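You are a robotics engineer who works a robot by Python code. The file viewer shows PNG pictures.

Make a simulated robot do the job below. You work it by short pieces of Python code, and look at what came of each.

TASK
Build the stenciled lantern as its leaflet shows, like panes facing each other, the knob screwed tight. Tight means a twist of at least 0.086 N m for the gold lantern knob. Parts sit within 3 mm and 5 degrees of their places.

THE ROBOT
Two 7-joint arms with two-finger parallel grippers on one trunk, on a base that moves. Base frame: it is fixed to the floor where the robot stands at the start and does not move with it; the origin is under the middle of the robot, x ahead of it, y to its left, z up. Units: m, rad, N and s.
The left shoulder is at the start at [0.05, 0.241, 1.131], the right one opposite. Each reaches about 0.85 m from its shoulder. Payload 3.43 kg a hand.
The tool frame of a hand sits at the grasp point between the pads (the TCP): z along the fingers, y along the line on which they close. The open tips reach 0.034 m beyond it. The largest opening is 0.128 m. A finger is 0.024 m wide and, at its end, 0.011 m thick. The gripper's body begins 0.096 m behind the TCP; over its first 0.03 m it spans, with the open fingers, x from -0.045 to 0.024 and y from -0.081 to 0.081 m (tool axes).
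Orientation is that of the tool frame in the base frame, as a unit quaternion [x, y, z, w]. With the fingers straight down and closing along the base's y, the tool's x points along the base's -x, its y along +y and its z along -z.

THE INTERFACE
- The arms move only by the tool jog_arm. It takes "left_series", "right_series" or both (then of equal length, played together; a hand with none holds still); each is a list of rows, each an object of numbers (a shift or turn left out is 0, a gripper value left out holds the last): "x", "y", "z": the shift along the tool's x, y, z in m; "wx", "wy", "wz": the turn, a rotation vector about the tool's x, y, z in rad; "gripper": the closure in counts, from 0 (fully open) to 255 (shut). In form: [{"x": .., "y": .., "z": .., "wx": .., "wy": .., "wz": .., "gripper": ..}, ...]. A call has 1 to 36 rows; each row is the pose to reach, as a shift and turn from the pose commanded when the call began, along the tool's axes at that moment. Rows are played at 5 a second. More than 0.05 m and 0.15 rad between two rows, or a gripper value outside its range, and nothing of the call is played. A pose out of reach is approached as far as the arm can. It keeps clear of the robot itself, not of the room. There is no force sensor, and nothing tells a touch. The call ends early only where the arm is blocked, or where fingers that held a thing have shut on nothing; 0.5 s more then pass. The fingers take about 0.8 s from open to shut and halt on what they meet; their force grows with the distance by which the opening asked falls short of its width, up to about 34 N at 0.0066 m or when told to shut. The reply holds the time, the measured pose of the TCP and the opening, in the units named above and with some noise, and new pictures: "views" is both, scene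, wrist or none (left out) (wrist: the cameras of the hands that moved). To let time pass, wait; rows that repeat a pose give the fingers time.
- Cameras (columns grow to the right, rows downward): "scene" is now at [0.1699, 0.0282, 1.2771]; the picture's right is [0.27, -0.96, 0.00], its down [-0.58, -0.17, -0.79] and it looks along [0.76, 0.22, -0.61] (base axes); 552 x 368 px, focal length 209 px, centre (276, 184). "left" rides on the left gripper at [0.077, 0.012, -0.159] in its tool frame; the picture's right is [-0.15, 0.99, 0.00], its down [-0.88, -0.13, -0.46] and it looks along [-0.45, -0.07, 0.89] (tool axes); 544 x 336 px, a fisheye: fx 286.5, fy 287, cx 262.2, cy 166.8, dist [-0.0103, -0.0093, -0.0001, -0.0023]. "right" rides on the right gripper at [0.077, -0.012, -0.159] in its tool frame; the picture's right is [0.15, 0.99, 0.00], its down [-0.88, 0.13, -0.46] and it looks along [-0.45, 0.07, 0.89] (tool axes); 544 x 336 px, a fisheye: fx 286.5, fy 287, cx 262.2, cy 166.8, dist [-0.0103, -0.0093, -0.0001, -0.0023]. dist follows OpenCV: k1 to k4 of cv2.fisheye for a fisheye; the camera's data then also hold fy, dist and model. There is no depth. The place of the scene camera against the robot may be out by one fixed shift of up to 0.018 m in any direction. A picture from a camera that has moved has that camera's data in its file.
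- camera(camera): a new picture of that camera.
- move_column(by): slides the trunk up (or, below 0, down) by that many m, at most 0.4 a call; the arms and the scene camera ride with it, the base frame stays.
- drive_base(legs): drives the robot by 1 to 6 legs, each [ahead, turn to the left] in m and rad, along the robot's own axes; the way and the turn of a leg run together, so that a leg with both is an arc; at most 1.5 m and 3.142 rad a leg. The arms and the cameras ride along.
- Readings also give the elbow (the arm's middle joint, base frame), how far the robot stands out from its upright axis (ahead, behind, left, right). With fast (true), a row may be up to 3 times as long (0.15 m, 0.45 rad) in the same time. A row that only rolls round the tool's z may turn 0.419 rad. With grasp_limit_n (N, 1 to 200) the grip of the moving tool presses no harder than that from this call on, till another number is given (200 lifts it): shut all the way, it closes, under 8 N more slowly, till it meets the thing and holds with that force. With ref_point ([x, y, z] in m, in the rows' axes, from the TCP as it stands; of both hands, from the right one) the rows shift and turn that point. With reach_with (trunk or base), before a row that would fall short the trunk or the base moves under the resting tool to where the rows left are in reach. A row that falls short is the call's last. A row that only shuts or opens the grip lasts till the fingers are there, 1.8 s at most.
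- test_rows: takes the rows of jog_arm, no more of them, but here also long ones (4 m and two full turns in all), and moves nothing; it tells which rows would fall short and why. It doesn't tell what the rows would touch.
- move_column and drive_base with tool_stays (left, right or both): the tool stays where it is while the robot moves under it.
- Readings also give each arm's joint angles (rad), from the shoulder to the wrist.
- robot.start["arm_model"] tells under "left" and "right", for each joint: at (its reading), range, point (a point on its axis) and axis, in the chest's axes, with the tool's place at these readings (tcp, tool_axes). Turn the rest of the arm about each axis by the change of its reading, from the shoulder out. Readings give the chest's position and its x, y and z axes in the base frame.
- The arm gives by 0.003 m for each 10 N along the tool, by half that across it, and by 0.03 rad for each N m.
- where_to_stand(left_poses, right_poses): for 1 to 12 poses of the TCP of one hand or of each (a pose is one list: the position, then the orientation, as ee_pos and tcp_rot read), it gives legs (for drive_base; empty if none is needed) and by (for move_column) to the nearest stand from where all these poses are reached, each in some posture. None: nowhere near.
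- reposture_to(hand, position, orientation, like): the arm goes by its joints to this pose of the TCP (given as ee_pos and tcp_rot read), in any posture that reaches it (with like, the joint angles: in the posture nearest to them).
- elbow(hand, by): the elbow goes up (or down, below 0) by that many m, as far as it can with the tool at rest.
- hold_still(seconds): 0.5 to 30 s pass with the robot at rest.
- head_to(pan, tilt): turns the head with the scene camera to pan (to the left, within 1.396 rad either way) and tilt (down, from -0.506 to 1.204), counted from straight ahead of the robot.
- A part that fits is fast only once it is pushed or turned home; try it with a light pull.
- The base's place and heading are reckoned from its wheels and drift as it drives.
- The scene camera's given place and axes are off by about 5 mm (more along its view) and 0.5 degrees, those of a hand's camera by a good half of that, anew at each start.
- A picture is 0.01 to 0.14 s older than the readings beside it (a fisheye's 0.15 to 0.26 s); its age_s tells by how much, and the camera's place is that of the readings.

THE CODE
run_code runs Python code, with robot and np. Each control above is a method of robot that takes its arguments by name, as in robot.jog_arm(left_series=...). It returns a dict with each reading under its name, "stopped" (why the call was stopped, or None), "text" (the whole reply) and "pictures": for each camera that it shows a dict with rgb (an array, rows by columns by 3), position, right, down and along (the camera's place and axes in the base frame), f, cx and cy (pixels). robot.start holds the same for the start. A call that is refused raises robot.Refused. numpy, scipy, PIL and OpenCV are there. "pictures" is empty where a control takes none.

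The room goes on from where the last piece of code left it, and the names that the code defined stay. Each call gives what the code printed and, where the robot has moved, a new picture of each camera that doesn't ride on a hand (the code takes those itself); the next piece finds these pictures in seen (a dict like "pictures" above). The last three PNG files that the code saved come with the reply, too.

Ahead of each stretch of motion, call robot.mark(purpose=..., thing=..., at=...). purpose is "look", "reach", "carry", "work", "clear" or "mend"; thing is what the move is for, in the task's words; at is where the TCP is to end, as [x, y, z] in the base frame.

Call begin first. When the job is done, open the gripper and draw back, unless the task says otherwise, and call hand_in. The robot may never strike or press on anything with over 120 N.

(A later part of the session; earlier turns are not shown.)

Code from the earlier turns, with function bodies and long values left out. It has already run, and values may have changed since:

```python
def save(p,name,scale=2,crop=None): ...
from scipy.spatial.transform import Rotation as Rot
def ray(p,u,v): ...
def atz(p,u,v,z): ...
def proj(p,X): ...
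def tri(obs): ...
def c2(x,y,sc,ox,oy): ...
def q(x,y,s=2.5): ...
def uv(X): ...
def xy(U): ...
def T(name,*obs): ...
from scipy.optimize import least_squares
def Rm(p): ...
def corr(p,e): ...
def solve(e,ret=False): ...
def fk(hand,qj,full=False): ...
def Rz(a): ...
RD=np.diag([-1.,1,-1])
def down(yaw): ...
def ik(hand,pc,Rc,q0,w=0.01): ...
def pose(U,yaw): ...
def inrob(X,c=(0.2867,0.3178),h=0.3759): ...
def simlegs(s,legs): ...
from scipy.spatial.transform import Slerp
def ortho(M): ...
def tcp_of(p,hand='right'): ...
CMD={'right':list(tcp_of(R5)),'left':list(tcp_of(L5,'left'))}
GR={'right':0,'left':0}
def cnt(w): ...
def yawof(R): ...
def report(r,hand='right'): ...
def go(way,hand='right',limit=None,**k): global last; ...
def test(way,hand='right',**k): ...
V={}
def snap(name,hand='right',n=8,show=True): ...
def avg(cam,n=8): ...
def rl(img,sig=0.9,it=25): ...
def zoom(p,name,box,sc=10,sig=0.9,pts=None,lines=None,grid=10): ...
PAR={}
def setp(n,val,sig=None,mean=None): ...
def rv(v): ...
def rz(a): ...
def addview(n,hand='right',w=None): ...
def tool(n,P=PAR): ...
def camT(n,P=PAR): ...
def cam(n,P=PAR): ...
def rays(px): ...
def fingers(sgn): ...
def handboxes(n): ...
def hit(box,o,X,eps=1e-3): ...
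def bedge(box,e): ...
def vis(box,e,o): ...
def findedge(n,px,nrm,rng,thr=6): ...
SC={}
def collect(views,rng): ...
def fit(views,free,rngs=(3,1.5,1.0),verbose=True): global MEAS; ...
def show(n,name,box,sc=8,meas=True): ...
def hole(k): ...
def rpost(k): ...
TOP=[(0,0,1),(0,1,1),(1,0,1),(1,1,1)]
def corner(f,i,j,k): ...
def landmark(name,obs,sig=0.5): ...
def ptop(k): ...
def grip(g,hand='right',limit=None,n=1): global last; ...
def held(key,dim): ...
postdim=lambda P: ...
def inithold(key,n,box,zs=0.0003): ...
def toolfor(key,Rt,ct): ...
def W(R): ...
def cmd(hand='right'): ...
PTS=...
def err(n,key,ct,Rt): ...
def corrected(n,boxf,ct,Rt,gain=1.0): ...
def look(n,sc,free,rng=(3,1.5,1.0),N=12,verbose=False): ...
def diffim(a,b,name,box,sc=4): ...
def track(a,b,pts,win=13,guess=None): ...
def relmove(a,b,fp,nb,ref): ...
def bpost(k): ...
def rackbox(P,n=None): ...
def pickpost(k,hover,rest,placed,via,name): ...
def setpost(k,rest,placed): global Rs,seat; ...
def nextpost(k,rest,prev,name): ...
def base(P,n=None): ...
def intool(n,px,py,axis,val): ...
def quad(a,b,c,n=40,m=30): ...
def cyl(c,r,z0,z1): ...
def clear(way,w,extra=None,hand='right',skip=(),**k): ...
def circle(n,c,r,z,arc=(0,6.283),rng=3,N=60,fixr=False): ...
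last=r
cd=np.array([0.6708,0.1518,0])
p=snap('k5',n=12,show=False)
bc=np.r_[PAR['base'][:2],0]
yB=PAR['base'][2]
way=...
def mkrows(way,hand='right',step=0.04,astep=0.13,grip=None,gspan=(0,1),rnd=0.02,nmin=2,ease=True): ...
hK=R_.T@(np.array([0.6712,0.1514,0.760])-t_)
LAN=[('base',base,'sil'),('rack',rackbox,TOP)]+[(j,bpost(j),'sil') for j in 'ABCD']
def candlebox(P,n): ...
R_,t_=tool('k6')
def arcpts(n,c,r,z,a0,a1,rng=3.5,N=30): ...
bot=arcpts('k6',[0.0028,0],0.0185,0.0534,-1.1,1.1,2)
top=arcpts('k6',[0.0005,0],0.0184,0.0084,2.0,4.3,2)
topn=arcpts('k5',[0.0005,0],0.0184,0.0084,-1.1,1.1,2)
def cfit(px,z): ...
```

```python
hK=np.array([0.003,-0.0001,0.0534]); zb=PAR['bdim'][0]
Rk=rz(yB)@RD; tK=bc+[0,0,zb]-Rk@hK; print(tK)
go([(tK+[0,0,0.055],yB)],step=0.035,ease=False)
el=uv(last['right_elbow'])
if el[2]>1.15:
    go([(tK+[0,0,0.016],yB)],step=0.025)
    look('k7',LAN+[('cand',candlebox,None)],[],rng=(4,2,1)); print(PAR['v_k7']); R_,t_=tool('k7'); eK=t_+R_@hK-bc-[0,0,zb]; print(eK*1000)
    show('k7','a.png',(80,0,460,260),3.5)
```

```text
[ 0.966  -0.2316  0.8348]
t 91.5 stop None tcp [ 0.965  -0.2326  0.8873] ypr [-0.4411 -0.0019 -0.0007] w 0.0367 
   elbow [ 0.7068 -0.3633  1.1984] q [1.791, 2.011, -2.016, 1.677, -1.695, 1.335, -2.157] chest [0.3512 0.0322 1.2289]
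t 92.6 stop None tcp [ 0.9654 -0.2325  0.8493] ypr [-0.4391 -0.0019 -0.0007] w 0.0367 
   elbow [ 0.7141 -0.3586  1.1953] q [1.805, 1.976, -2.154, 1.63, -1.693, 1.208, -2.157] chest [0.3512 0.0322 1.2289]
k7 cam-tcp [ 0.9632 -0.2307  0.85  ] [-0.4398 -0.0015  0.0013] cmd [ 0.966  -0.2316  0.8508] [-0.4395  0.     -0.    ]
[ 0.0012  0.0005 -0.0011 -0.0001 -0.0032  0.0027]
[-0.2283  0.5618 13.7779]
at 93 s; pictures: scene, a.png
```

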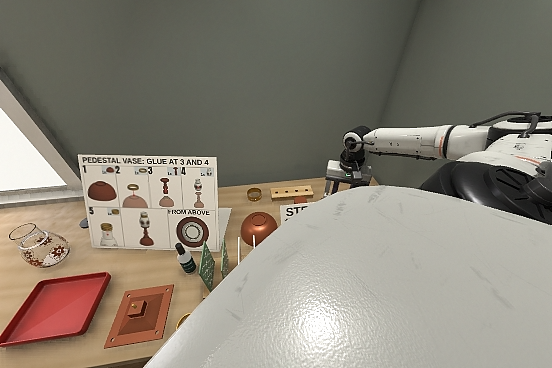

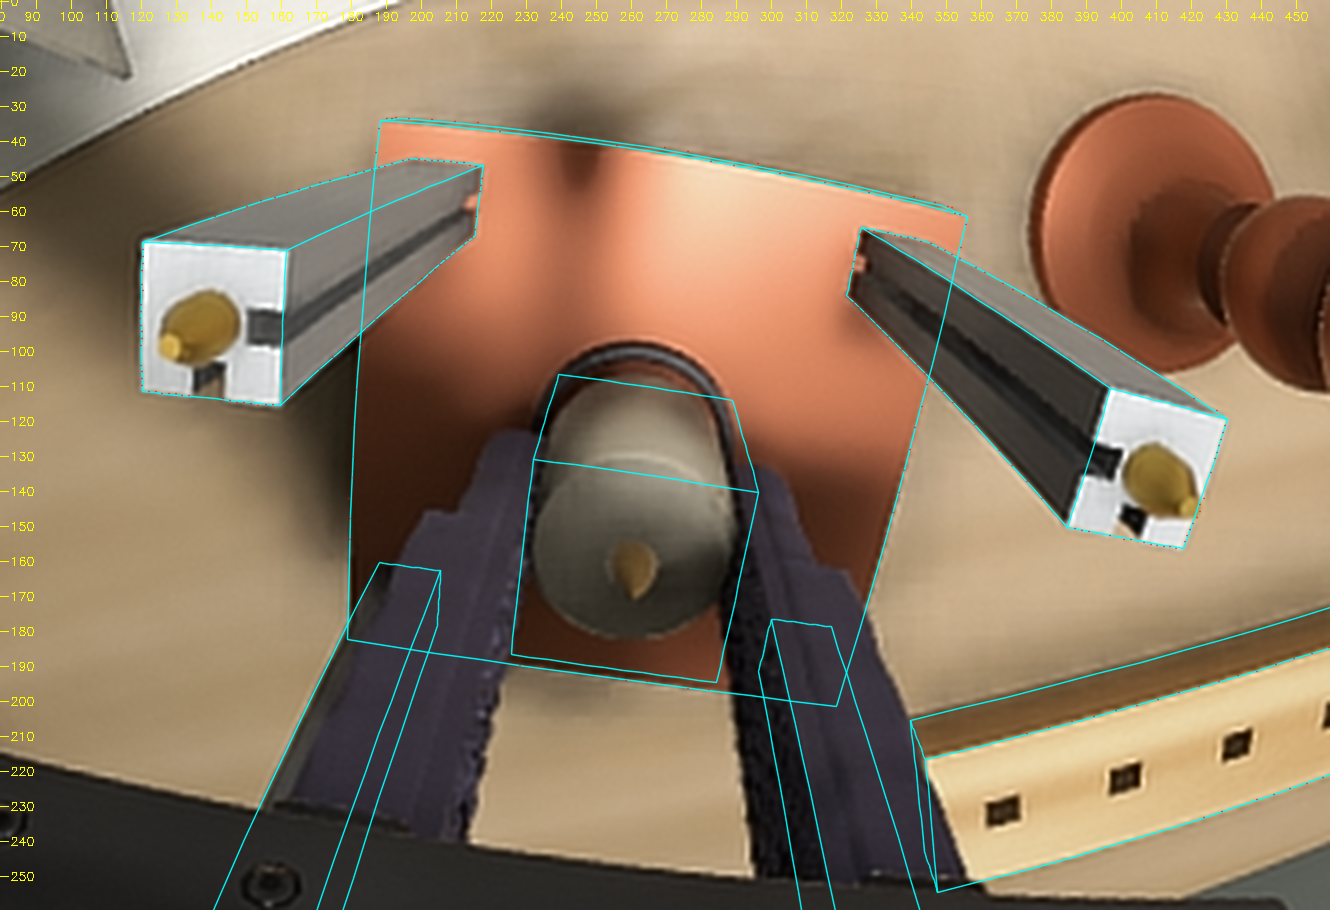

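```python
p0,_=cmd(); sK=p0-eK+[0,0,-0.0012]
go([(sK+[0,0,0.009],yB),(sK,yB)],step=0.006,rnd=0.002)
look('k8',LAN+[('cand',candlebox,None)],[],rng=(4,2,1)); print(PAR['v_k8']); R_,t_=tool('k8'); eK=t_+R_@hK-bc-[0,0,zb]; print(eK*1000, track('k7','k8',[(260,162)],21))
zoom(V['k8'],'a.png',(80,0,480,220),3.5,grid=20)
```

```text
t 93.7 stop None tcp [ 0.9664 -0.2301  0.8367] ypr [-0.4411 -0.0019 -0.0007] w 0.0367 
   elbow [ 0.7204 -0.3564  1.1935] q [1.801, 1.951, -2.203, 1.6, -1.679, 1.157, -2.161] chest [0.3514 0.0337 1.2291]
k8 cam-tcp [ 0.965  -0.2325  0.8379] [-0.4398 -0.0011  0.0009] cmd [ 0.9662 -0.2322  0.8358] [-0.4395  0.     -0.    ]
[ 0.0002 -0.0008 -0.001   0.0014 -0.0037  0.0024]
[ 0.1235 -0.3921  1.4814] [[-0.0344  0.0914]]
at 94 s; pictures: scene, a.png
```

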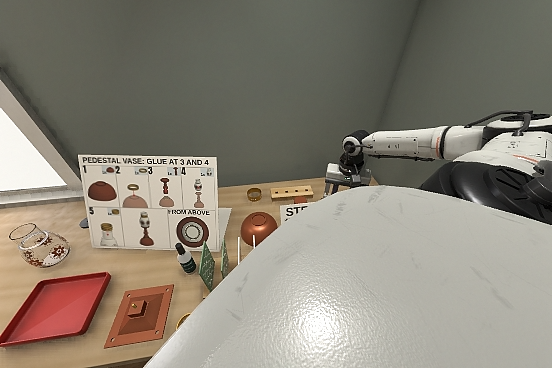

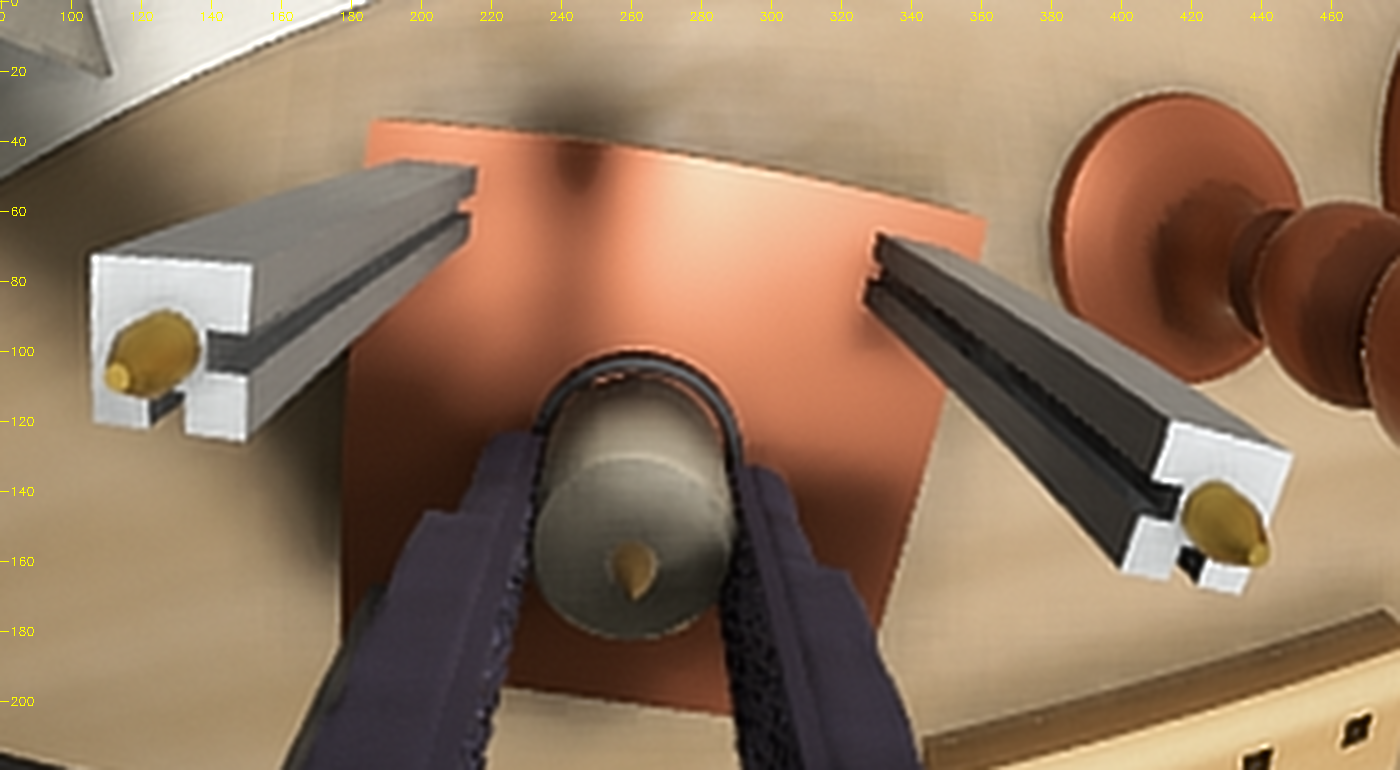

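```python
sK=sK+[0,0.0002,-0.002]
go([(sK,yB)],step=0.006,ease=False,nmin=1)
robot.mark(purpose='clear',thing='candle',at=list(xy(bc+[0,0,0.99])))
grip(cnt(0.048))
look('k9',LAN+[('cand',candlebox,None)],['bA','bC'],rng=(4,2,1)); print(PAR['v_k9'],tool('k9')[1]-tool('k8')[1],track('k8','k9',[(260,162)],21))
zoom(V['k9'],'a.png',(80,0,480,220),3.5,grid=20)
zoom(V['k9'],'b.png',(92,62,162,135),14,sig=0.8); zoom(V['k9'],'c.png',(392,112,462,182),14,sig=0.8)
```

```text
t 94.3 stop None tcp [ 0.9665 -0.23    0.8366] ypr [-0.4411 -0.0019 -0.0007] w 0.0367 
   elbow [ 0.7228 -0.3582  1.1943] q [1.801, 1.948, -2.204, 1.597, -1.676, 1.157, -2.161] chest [0.3509 0.0337 1.229 ]
t 95.3 stop None tcp [ 0.966  -0.2318  0.8334] ypr [-0.4391 -0.0019 -0.0007] w 0.0477 
   elbow [ 0.7223 -0.3591  1.1951] q [1.801, 1.944, -2.217, 1.595, -1.677, 1.145, -2.157] chest [0.3517 0.0335 1.2288]
k9 cam-tcp [ 0.9657 -0.2312  0.8331] [-0.4378 -0.0027 -0.0011] cmd [ 0.9662 -0.232   0.8338] [-0.4395  0.     -0.    ]
[-0.0001 -0.0003 -0.0016 -0.0004  0.0001 -0.0003] [-0.0001  0.0003 -0.0046] [[-0.4396  3.7154]]
at 95 s; pictures: scene, a.png, b.png, c.png
```

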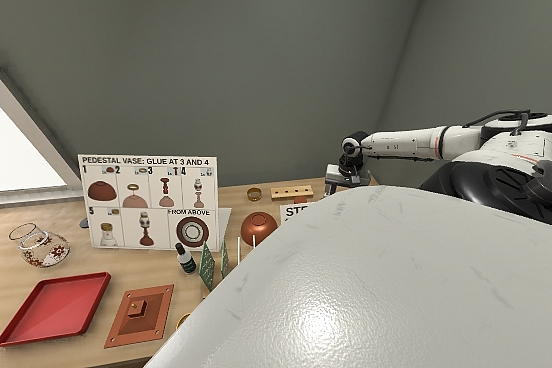

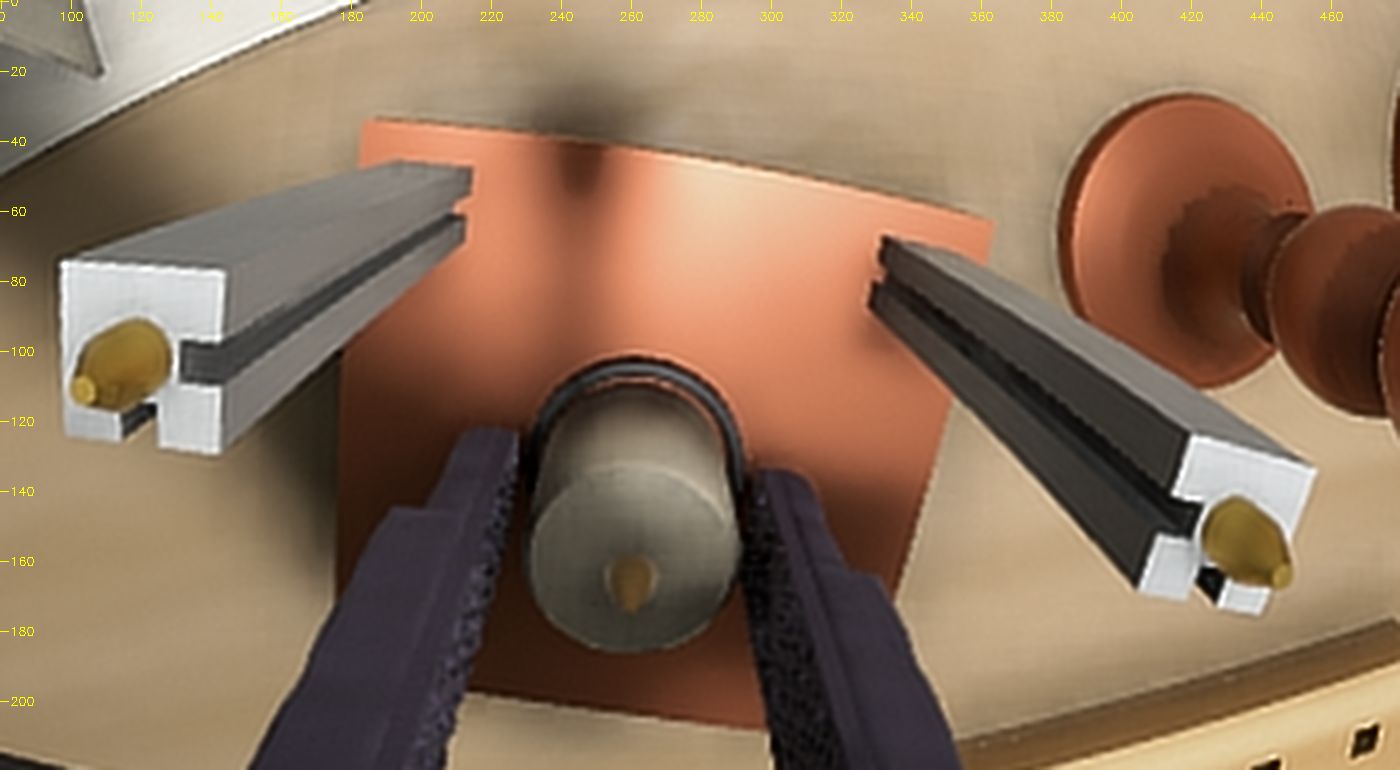

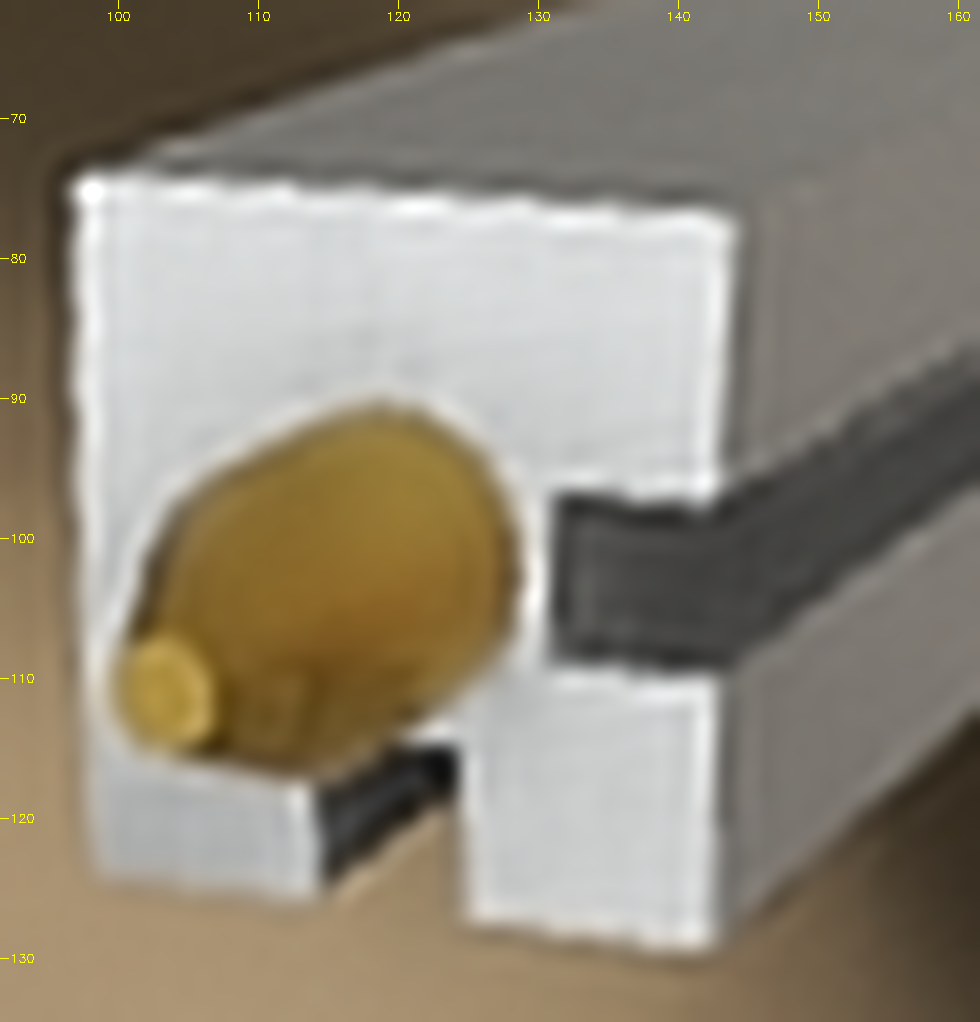

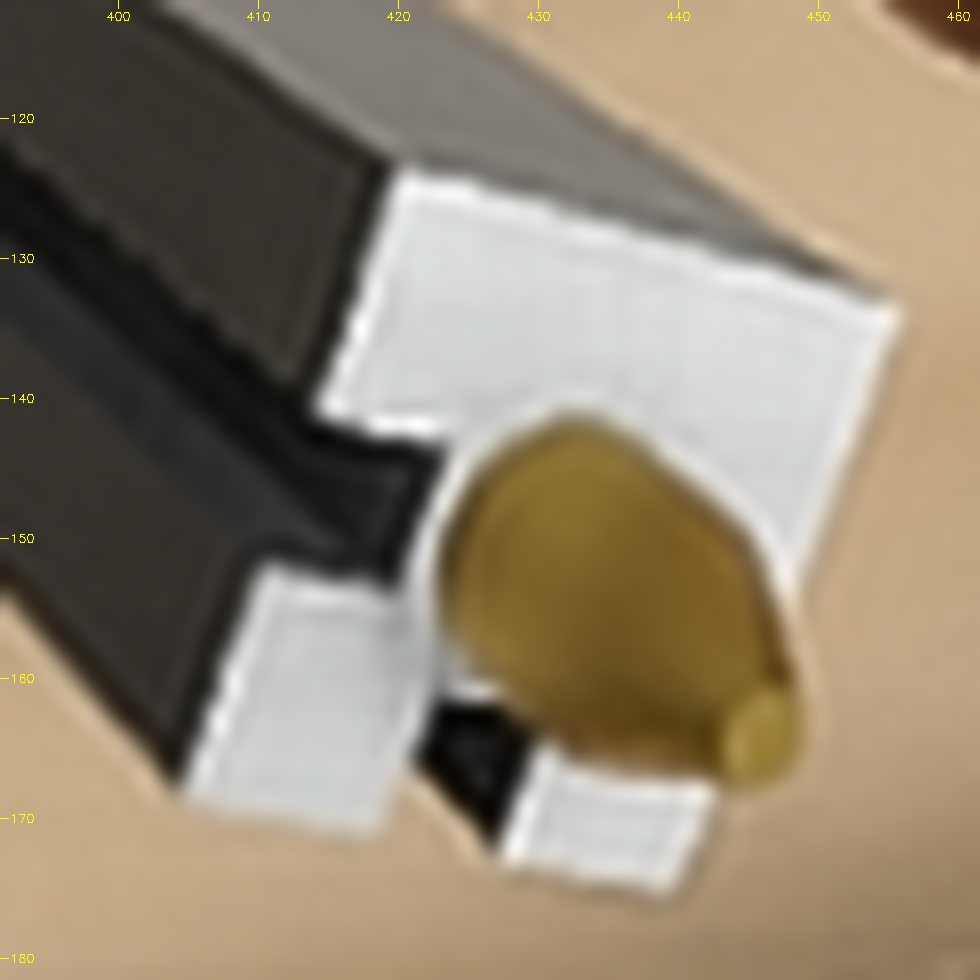

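```python
yP=-0.018
pw1=np.array([0.7942,0.1162,0.8905])
way=[(sK+[0,0,0.145],yB),([0.95,-0.15,1.04],-0.35),([0.90,0.06,1.04],-0.15),(pw1+[0.01,0,0.12],yP),(pw1+[0,0,0.055],yP)]
clear(way,0.048); test(way)
robot.mark(purpose='reach',thing='first white pane',at=list(xy(pw1+[0,0,0.004])))
go(way,grip=cnt(0.022),gspan=(0.4,0.85),limit=200); p=snap('w11',n=16,show=False); addview('w11')
zoom(p,'a.png',(100,0,460,260),3.8,grid=20)
```

```text
clearance {'leaf': (0.042, [0.966, -0.232, 0.84]), 'posts': (0.015, [0.966, -0.232, 0.84]), 'w2': (0.021, [0.794, 0.116, 0.945]), 'w1': (0.032, [0.794, 0.116, 0.945]), 'g2': (0.021, [0.794, 0.116, 0.945]), 'g1': (0.059, [0.794, 0.116, 0.945])}
19 every row is in reach
t 99.5 stop None tcp [0.7947 0.1187 0.9456] ypr [-0.0219  0.0016  0.0023] w 0.0227 
   elbow [ 0.8666 -0.1714  1.2289] q [1.587, 1.171, -1.761, 2.194, -1.667, 1.424, -1.248] chest [0.3518 0.0334 1.2287]
w11 cam-tcp [0.7933 0.1186 0.946 ] [-0.021   0.0032  0.0018] cmd [0.7942 0.1162 0.9455] [-0.018  0.    -0.   ]
at 99 s; pictures: scene, a.png
```

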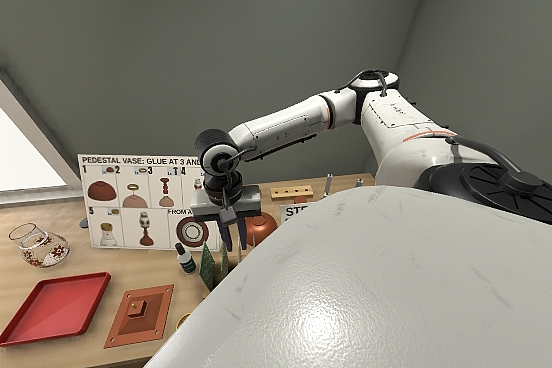

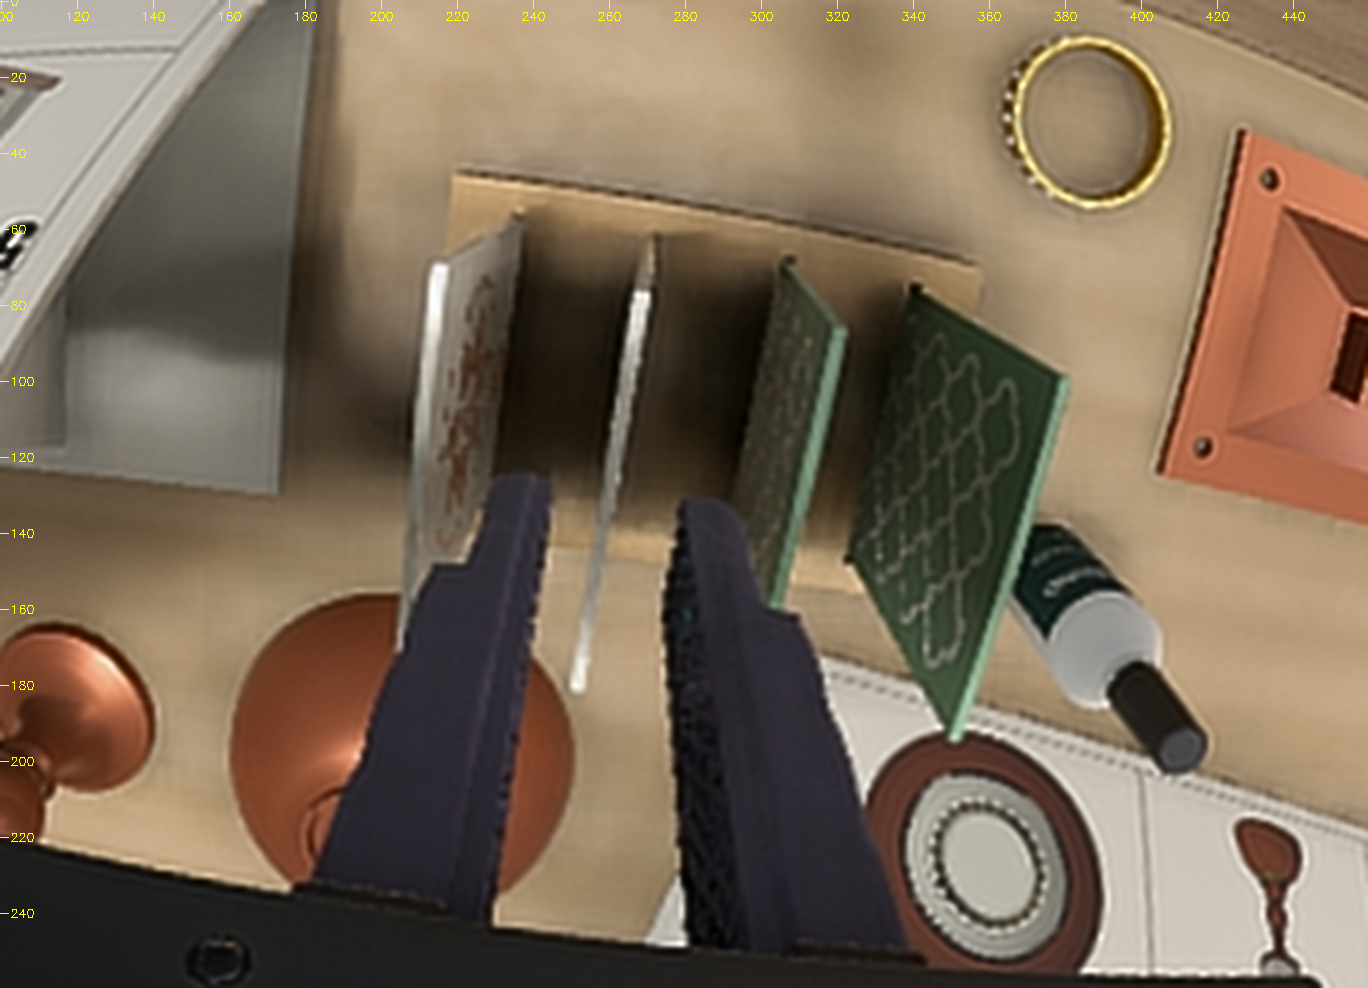

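```python
setp('pn',[0.045,0.0015,0.8905],[.002,.0003,.003]); setp('pH',[0.126],.003)
setp('prk',[0.795,0.140,-0.018,0.053,0.083,0.776],[.01,.01,.02,.005,.005,.004])
def prack(P,n=None): r=P['prk']; return rz(r[2]),np.array([r[0],r[1],r[5]]),np.array([-r[3],-r[4],0.7595-r[5]]),np.array([r[3],r[4],0])
for k,v_,ln in (('w2',0.0769,0.0),('w1',0.1162,0.02),('g2',0.157,0.025),('g1',0.207,-0.03)): setp('p'+k,[0.7935+(v_-0.077)*0.016,v_,yP,ln],[.003,.005,.02,.05])
def rpane(k):
    def f(P,n=None):
        e=P['p'+k];a,b,z=P['pn']; return rz(e[2])@rv([e[3],0,0]),np.array([e[0],e[1],z]),np.array([-a,-b,P['prk'][5]-z]),np.array([a,b,0])
    return f
PN=['w2','w1','g2','g1']
keep=list(PTS)
keep+= [('w11',(lambda P,n:P['Lfoot']),np.array((173,129.6)),0.5),('k5',(lambda P,n:P['Lfoot']),np.array((34.8,27.3)),0.5),('k4',(lambda P,n:P['Lfoot']),np.array((64.5,41))+track('k3','k4',[(66,39)])[0],0.5)]
def mid(f,i,k):
    def g(P,n): R,c,lo,hi=f(P,n); return c+R@(lo+(hi-lo)*np.array([i,0.5,k]))
    return g
INIT=[('w11',mid(rpane('w2'),0,1),(215.3,69)),('w11',mid(rpane('w2'),0,0),(236,57)),('w11',mid(rpane('w1'),0,1),(268.7,76)),('w11',mid(rpane('w1'),0,0),(271.7,63)),('w11',mid(rpane('w1'),1,1),(251.6,182)),
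('w11',mid(rpane('g2'),0,1),(321.2,86)),('w11',mid(rpane('g2'),0,0),(306.8,69.5)),('w11',mid(rpane('g1'),0,1),(380,98.5)),('w11',mid(rpane('g1'),0,0),(340.5,77)),('w11',mid(rpane('g1'),1,1),(350.7,195)),
('w11',corner(prack,0,0,1),(218.7,46)),('w11',corner(prack,0,1,1),(358,70.5)),('k5',corner(prack,0,0,1),(142.5,42)),('k5',corner(prack,1,0,1),(33.5,83)),('k1',corner(prack,0,0,1),(203.5,51.5)),('k1',corner(prack,1,0,1),(108.3,75.5)),
('k1',mid(rpane('w2'),0,1),(160,89.7)),('k1',mid(rpane('w2'),1,1),(60.6,116.6)),('k1',mid(rpane('w1'),0,1),(173.7,145)),('k1',mid(rpane('w1'),1,1),(76.6,162.3)),('k1',mid(rpane('g2'),1,1),q(241,507))]
PTS=keep+[(a,b,np.array(c),0.7) for a,b,c in INIT]
VP=['k1','k4','k5','w11']
for n in VP: SC[n]=[('prack',prack,'sil')]+[(k,rpane(k),'all' if k[0]=='w' else 'sil') for k in PN]
fr=['pn','prk']+['p'+k for k in PN]+['v_'+n for n in VP]
fit(VP,fr,(0,),verbose=False); PTS=keep; fit(VP,fr,(2.5,1.5,1.0))
show('w11','a.png',(190,30,400,210),6); show('k4','b.png',(10,50,230,230),6); print(tool('w11')[1])
```

```text
edges 75 pts 1123 med|r| 0.175
point res [[0.9, -0.5], [-0.0, 0.4], [-0.2, -0.4], [-0.6, 0.7], [-0.5, 0.2], [-1.2, 0.7], [-0.1, -0.3], [1.0, -0.6], [0.6, -0.4]]
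  pn [0.0445 0.0015 0.8888] +- [0.0002 0.     0.0004]
  prk [ 0.7949  0.1424 -0.0274  0.056   0.0801  0.7808] +- [0.0003 0.0002 0.0014 0.0002 0.0002 0.0006]
  pw2 [ 0.7923  0.077  -0.0266  0.0432] +- [0.0004 0.0002 0.0012 0.001 ]
  pw1 [ 0.7937  0.117  -0.0265  0.0431] +- [0.0003 0.0002 0.0015 0.0012]
  pg2 [ 0.7964  0.1574 -0.0156  0.0413] +- [0.0004 0.0003 0.0034 0.0021]
  pg1 [ 0.796   0.2082 -0.0214 -0.0496] +- [0.0004 0.0004 0.0049 0.0032]
  v_k1 [-0.0005 -0.0003  0.0008  0.0003  0.0004 -0.0015] +- [0.0003 0.0002 0.0003 0.0009 0.0011 0.0009]
  v_k4 [-0.0003  0.      0.0002  0.0005  0.0012  0.    ] +- [0.0003 0.0002 0.0003 0.001  0.001  0.001 ]
  v_k5 [ 0.0005  0.0004 -0.0003  0.0005  0.0005 -0.0009] +- [0.0003 0.0002 0.0003 0.0009 0.0011 0.001 ]
  v_w11 [-0.0004 -0.0009  0.0002 -0.0006 -0.0004  0.0003] +- [0.0003 0.0002 0.0004 0.0011 0.0012 0.0011]
[0.7936 0.1178 0.946 ]
at 99 s; pictures: a.png, b.png
```

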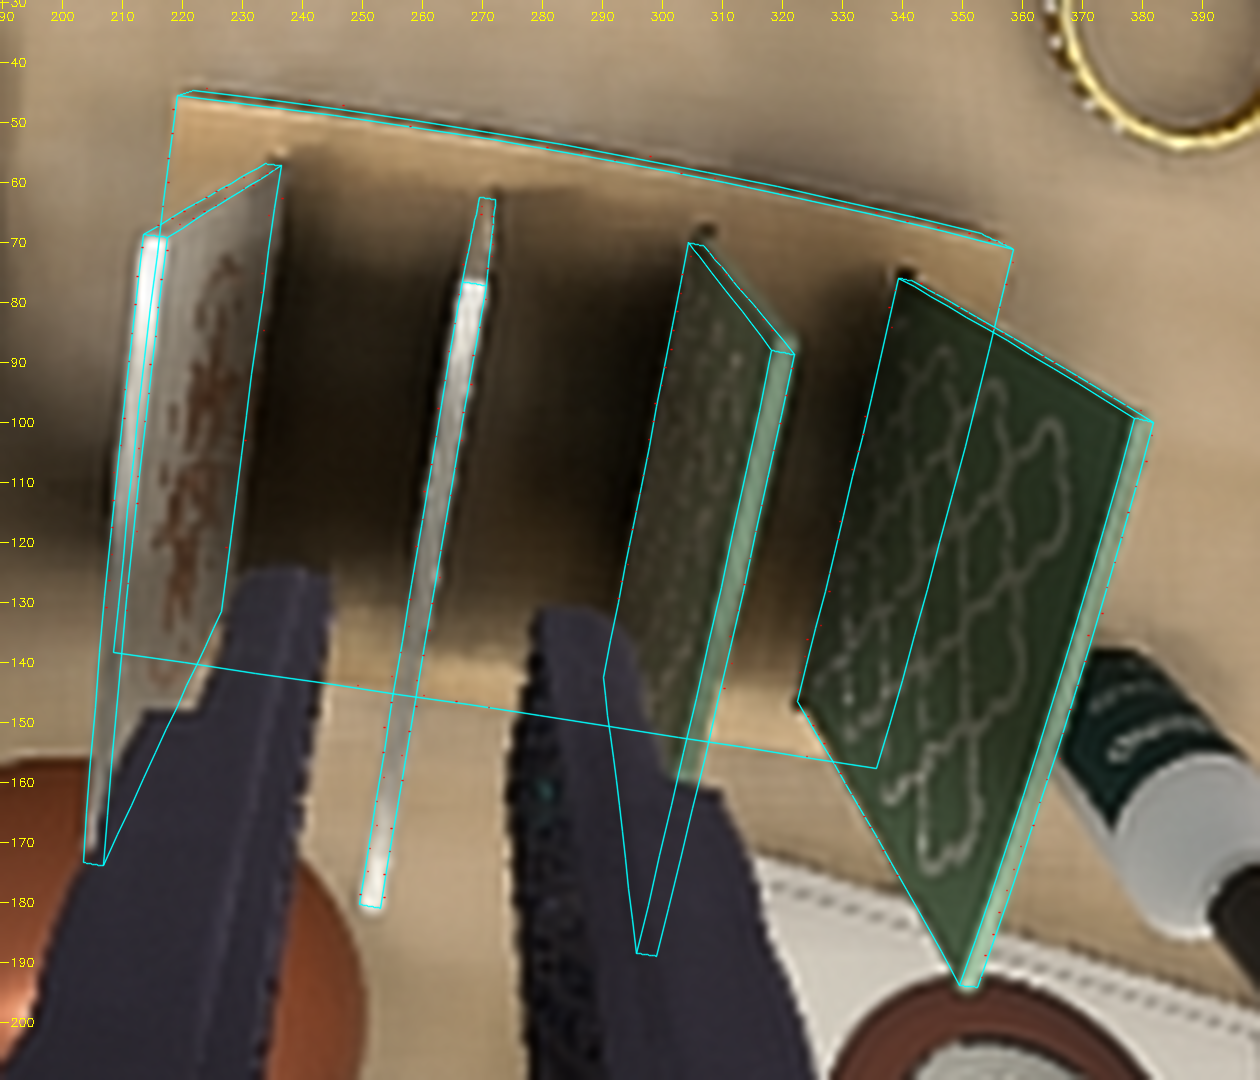

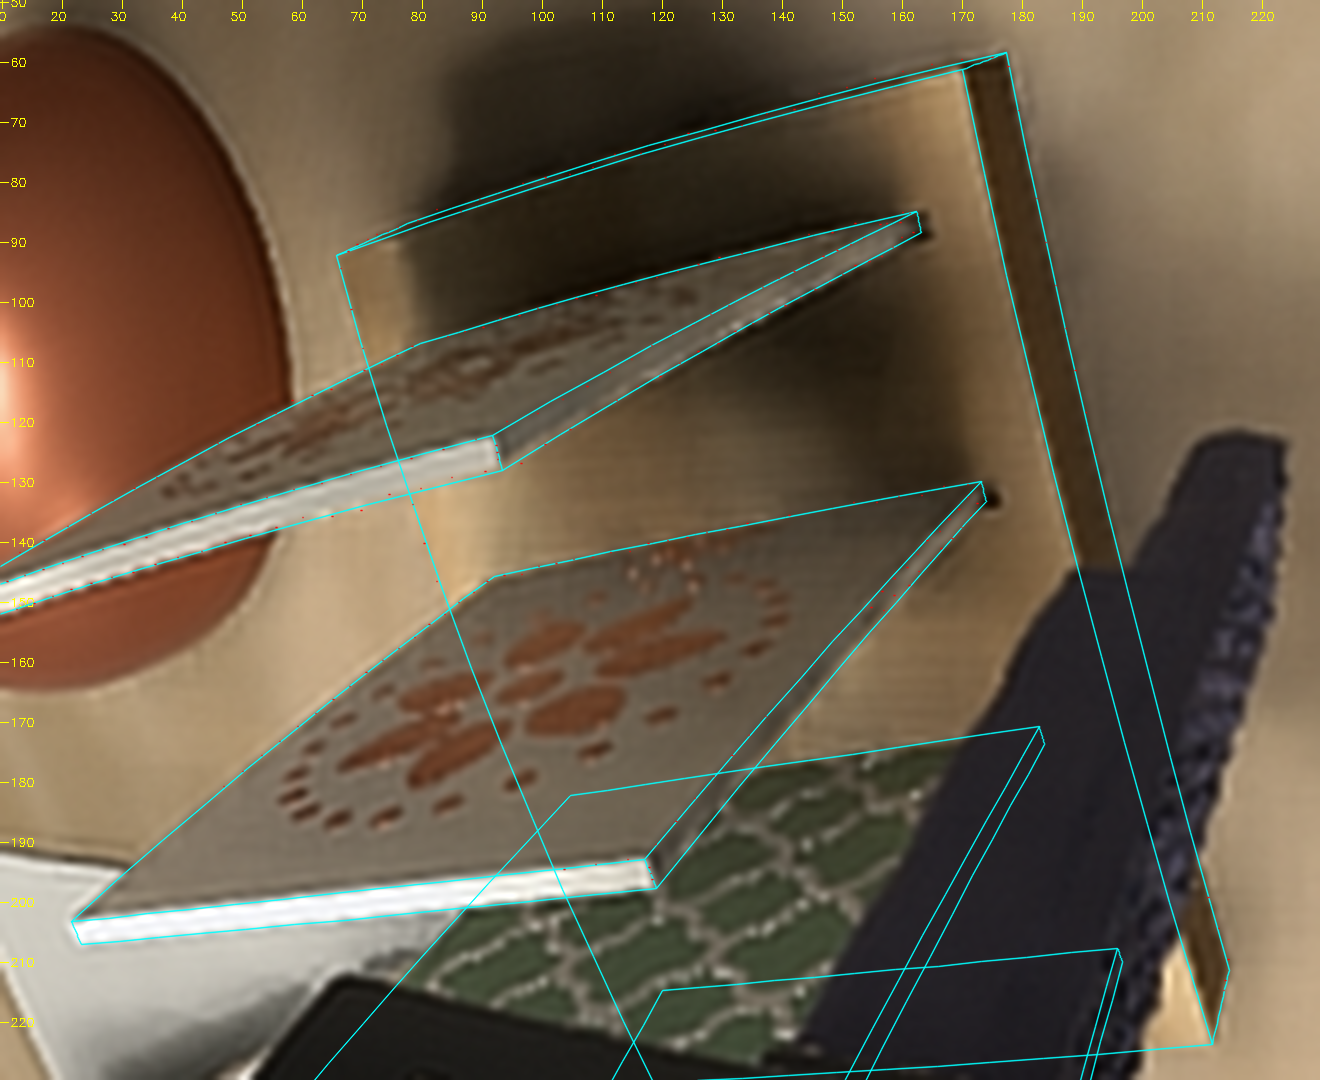

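```python
yP=PAR['prk'][2]
def slot(k):
    e=PAR['p'+k]; return np.array([e[0],e[1]+e[3]*0.115,0.886])
g=slot('w1'); print(g); offc=tool('w11')[1]-cmd()[0]; gc=g-offc*[1,0.7,0]
go([(gc+[0,0,0.04],yP),(gc,yP)],step=0.025,rnd=0.005); grip(255)
def panedim(P): return np.array([-P['pn'][0],-P['pn'][1],-P['pH'][0]]),np.array([P['pn'][0],P['pn'][1],0])
def holdpane(key,n,rest):
    look(n,[('prack',prack,'sil')]+[(k,rpane(k),'sil') for k in rest],[])
    R,t=tool(n); setp(key,[0,0,t[2]-PAR['pn'][2],0,0,0],[.003,.0005,.0005,.01,.015,.005])
    SC[n].append((key,held(key,panedim),[(0,0,1),(0,1,1),(1,0,1),(1,1,1),(2,0,0),(2,0,1)])); fit([n],[key,'v_'+n],(2.5,1.2),verbose=False); print(key,PAR[key],PAR['v_'+n],tool(n)[1])
holdpane('hw1','w12',['w2','g2','g1']); show('w12','b.png',(190,30,400,260),4)
side={'CB':(0,1),'AD':(0,-1),'AC':(-1,0),'DB':(1,0)}
def sidec(s): R,c,_,_=base(PAR); return c+R@np.array([*side[s],0])*PAR['bdim'][2]+[0,0,PAR['pdim'][1]]
sc_=sidec('CB'); print(sc_)
PB=([-.045,-.002,0],[.045,.002,.125])
way=[(gc+[0,0,0.035],yP,0.02),(gc+[0.0,0,0.10],yP),([0.90,0.10,1.06],-0.15),([0.97,-0.12,1.075],-0.4),(sc_+[0,0,0.16],yB),(sc_+[0,0,0.145],yB,0.02)]
clear(way,0.003,extra=PB,skip=('w1',)); test(way)
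```

```text
[0.7937 0.122  0.886 ]
t 100.6 stop None tcp [0.7947 0.1215 0.8868] ypr [-0.0219  0.002   0.0003] w 0.0227 
   elbow [ 0.8688 -0.1605  1.213 ] q [1.489, 1.122, -1.857, 2.133, -1.796, 1.286, -1.229] chest [0.3519 0.0335 1.2289]
t 101.4 stop None tcp [0.7947 0.1216 0.8869] ypr [-0.0299  0.0016  0.0023] w 0.0018 
   elbow [ 0.8688 -0.1605  1.213 ] q [1.489, 1.122, -1.855, 2.133, -1.798, 1.286, -1.22] chest [0.3518 0.0335 1.2289]
w12 cam-tcp [0.7934 0.1217 0.887 ] [-0.0301  0.0048  0.0013] cmd [0.7943 0.1209 0.886 ] [-0.0274  0.     -0.    ]
hw1 [ 0.     -0.0001 -0.0015 -0.0008  0.0027 -0.0028] [-0.0005  0.0001  0.0004  0.0008 -0.0008 -0.0009] [0.7936 0.1217 0.8874]
[ 0.9845 -0.1851  0.9101]
clearance {'leaf': (0.045, [0.794, 0.121, 0.893]), 'w2': (0.025, [0.794, 0.121, 0.893]), 'g2': (0.018, [0.794, 0.121, 0.893]), 'stick': (0.06, [0.949, -0.053, 1.07]), 'posts': (0.009, [0.985, -0.185, 1.055])}
18 every row is in reach
at 101 s; pictures: scene, b.png
```

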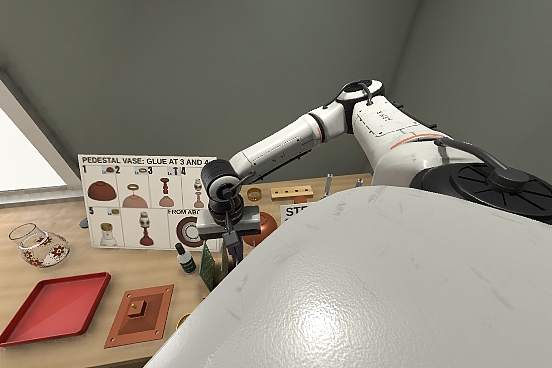

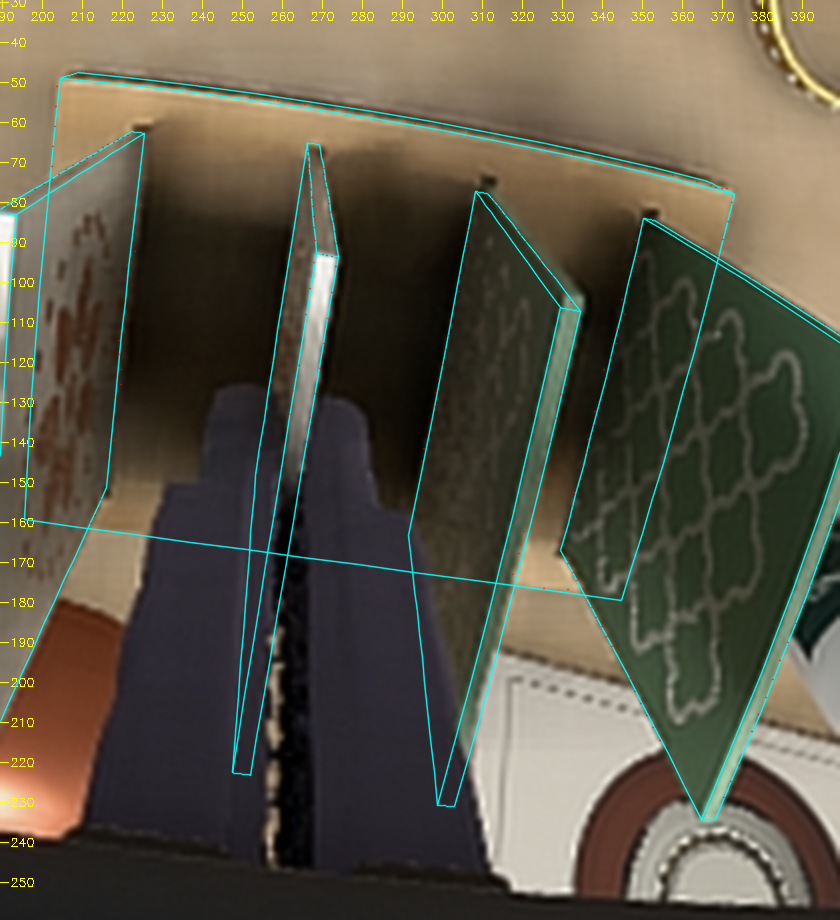

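```python
robot.mark(purpose='carry',thing='first white pane',at=list(xy(sc_+[0,0,-0.003])))
go(way)
PE=[(0,0,1),(0,1,1),(1,0,1),(2,0,0),(2,0,1),(0,0,0),(1,0,0)]
def candle2(P,n): R,c,_,_=base(P,n); return R,c,np.array([-.02,-.02,0]),np.array([.02,.02,.05])
LAN=[('base',base,'sil'),('rack',rackbox,TOP),('cand',candle2,None)]+[(j,bpost(j),'all') for j in 'ABCD']
look('w13',LAN+[('hw1',held('hw1',panedim),PE)],['hw1','pH'],rng=(3,1.5,1.0),N=20,verbose=True)
show('w13','a.png',(150,0,330,150),8)
```

```text
t 105.3 stop None tcp [ 0.9856 -0.1856  1.0556] ypr [-0.4371 -0.0019 -0.0007] w 0.0018 
   elbow [ 0.7432 -0.3419  1.2087] q [1.857, 1.876, -1.564, 1.689, -1.627, 1.855, -2.059] chest [0.3519 0.0335 1.2286]
w13 cam-tcp [ 0.9846 -0.1858  1.0566] [-0.4346 -0.0006  0.0021] cmd [ 0.9845 -0.1851  1.0551] [-0.4395  0.     -0.    ]
edges 44 pts 397 med|r| 0.133
  v_w13 [-0.001  -0.      0.0012  0.0002 -0.0016 -0.0002] +- [0.0002 0.0002 0.0002 0.0007 0.0007 0.0006]
  hw1 [ 0.0002 -0.     -0.0014  0.0016 -0.0081  0.0013] +- [0.0001 0.0001 0.0005 0.0014 0.0061 0.0034]
  pH [0.1261] +- [0.003]
at 105 s; pictures: scene, a.png
```

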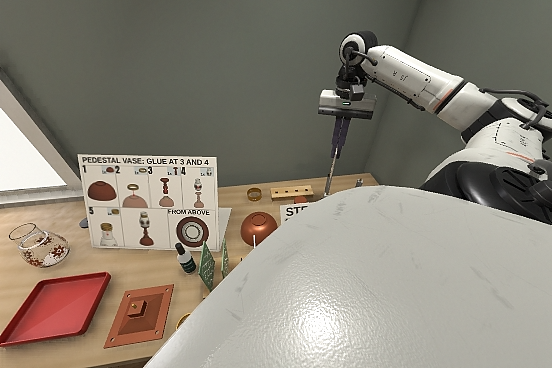

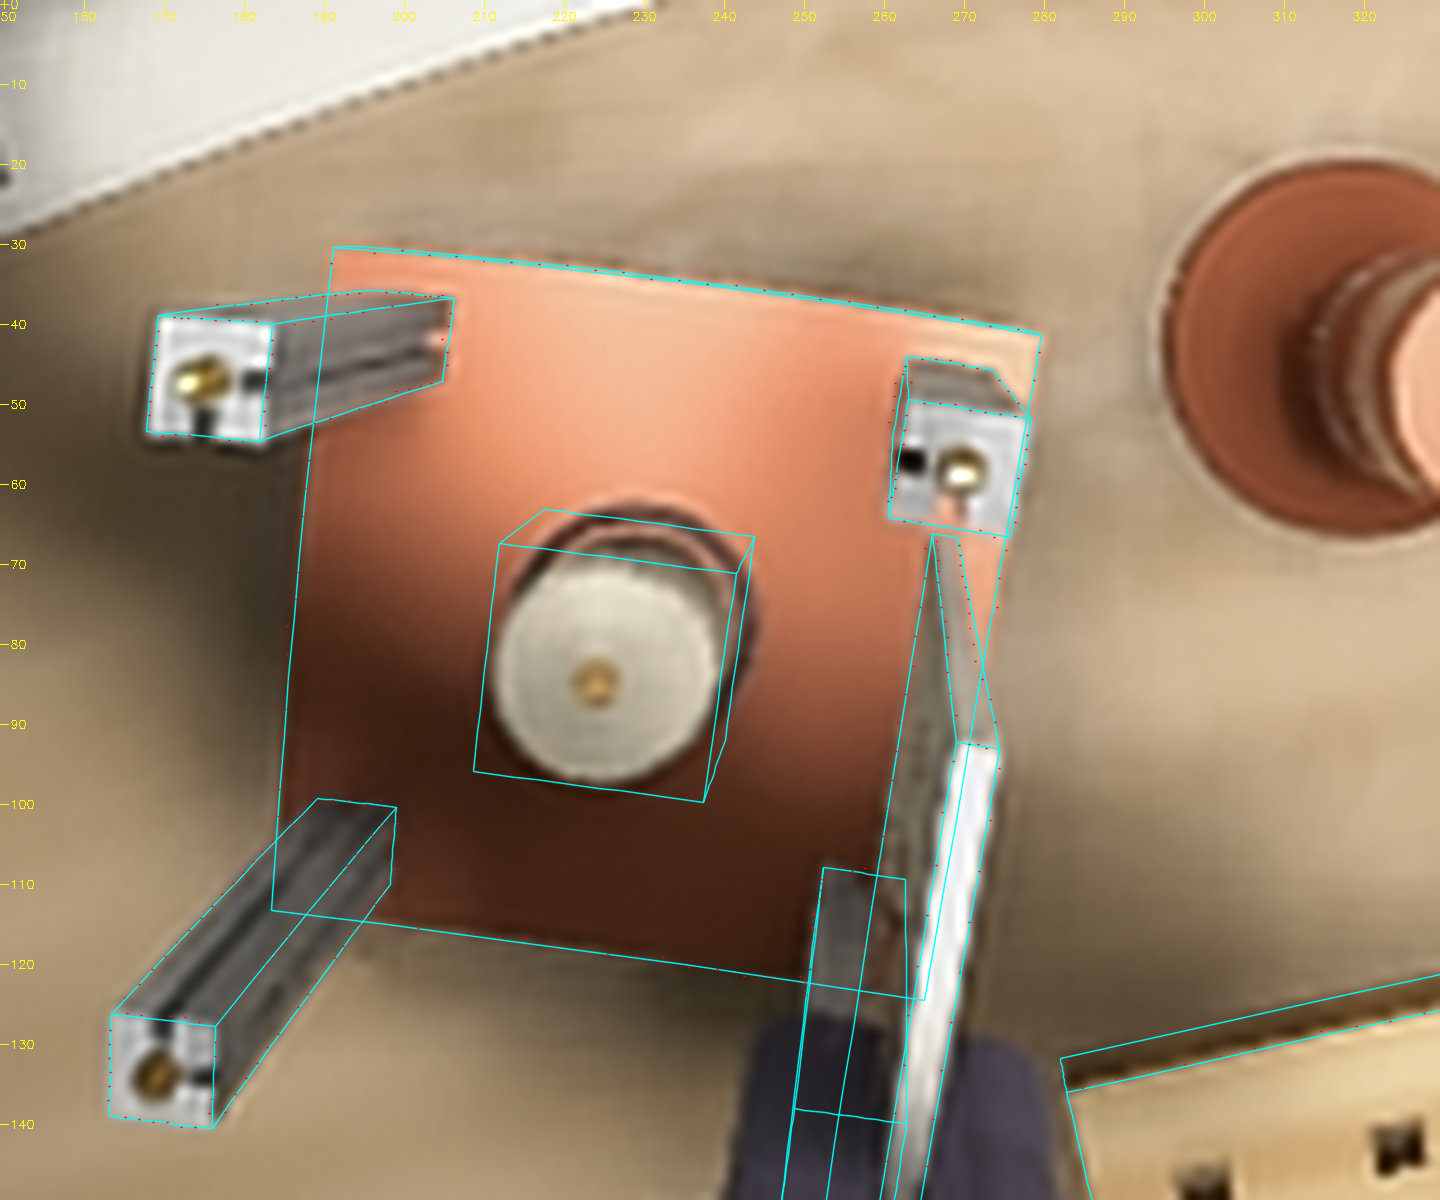

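```python
def groove(k,s):
    R,c,lo,hi=bpost(k)(PAR); o=sidec(s); top=c+R@[0,0,hi[2]]; d=R.T@(o-top); d[2]=0; d=np.round(d/np.linalg.norm(d)); return top+R@d*0.0055
def paneerr(n,key,s,near,far):
    R,c,lo,hi=held(key,panedim)(PAR,n); gn,gf=groove(near,s),groove(far,s)
    ex=(gf-gn);ex[2]=0;ex/=np.linalg.norm(ex); Rt=np.stack([ex,np.cross([0,0,1],ex),[0,0,1]],1)
    bn,bf=c+R@[lo[0],0,lo[2]],c+R@[hi[0],0,lo[2]]
    print('near corner (along, across, up) mm',Rt.T@(bn-gn)*1000,'far',Rt.T@(bf-gf)*1000,'rot',Rot.from_matrix(Rt.T@R).as_rotvec(),'tool-cmd',(tool(n)[1]-cmd()[0])*1000)
    return (bn+bf)/2,R,(gn+gf)/2,Rt
paneerr('w13','hw1','CB','C','B')
zoom(V['w13'],'a.png',(250,42,290,102),20,grid=5); print(proj(cam('w13'),mid(held('hw1',panedim),0,0)(PAR,'w13')),proj(cam('w13'),groove('C','CB')))
print(Rot.from_matrix(tool('w12')[0].T@rz(yP)@RD).as_rotvec())
```

```text
near corner (along, across, up) mm [ 1.0295 -1.2889 22.1202] far [ 0.6164 -0.8442 22.9391] rot [ 0.0014 -0.0091  0.005 ] tool-cmd [-0.5075 -0.6809  2.1932]
[[267.6191  66.4614]] [[268.6197  63.1413]]
[ 0.002  -0.004  -0.0036]
at 105 s; pictures: a.png
```

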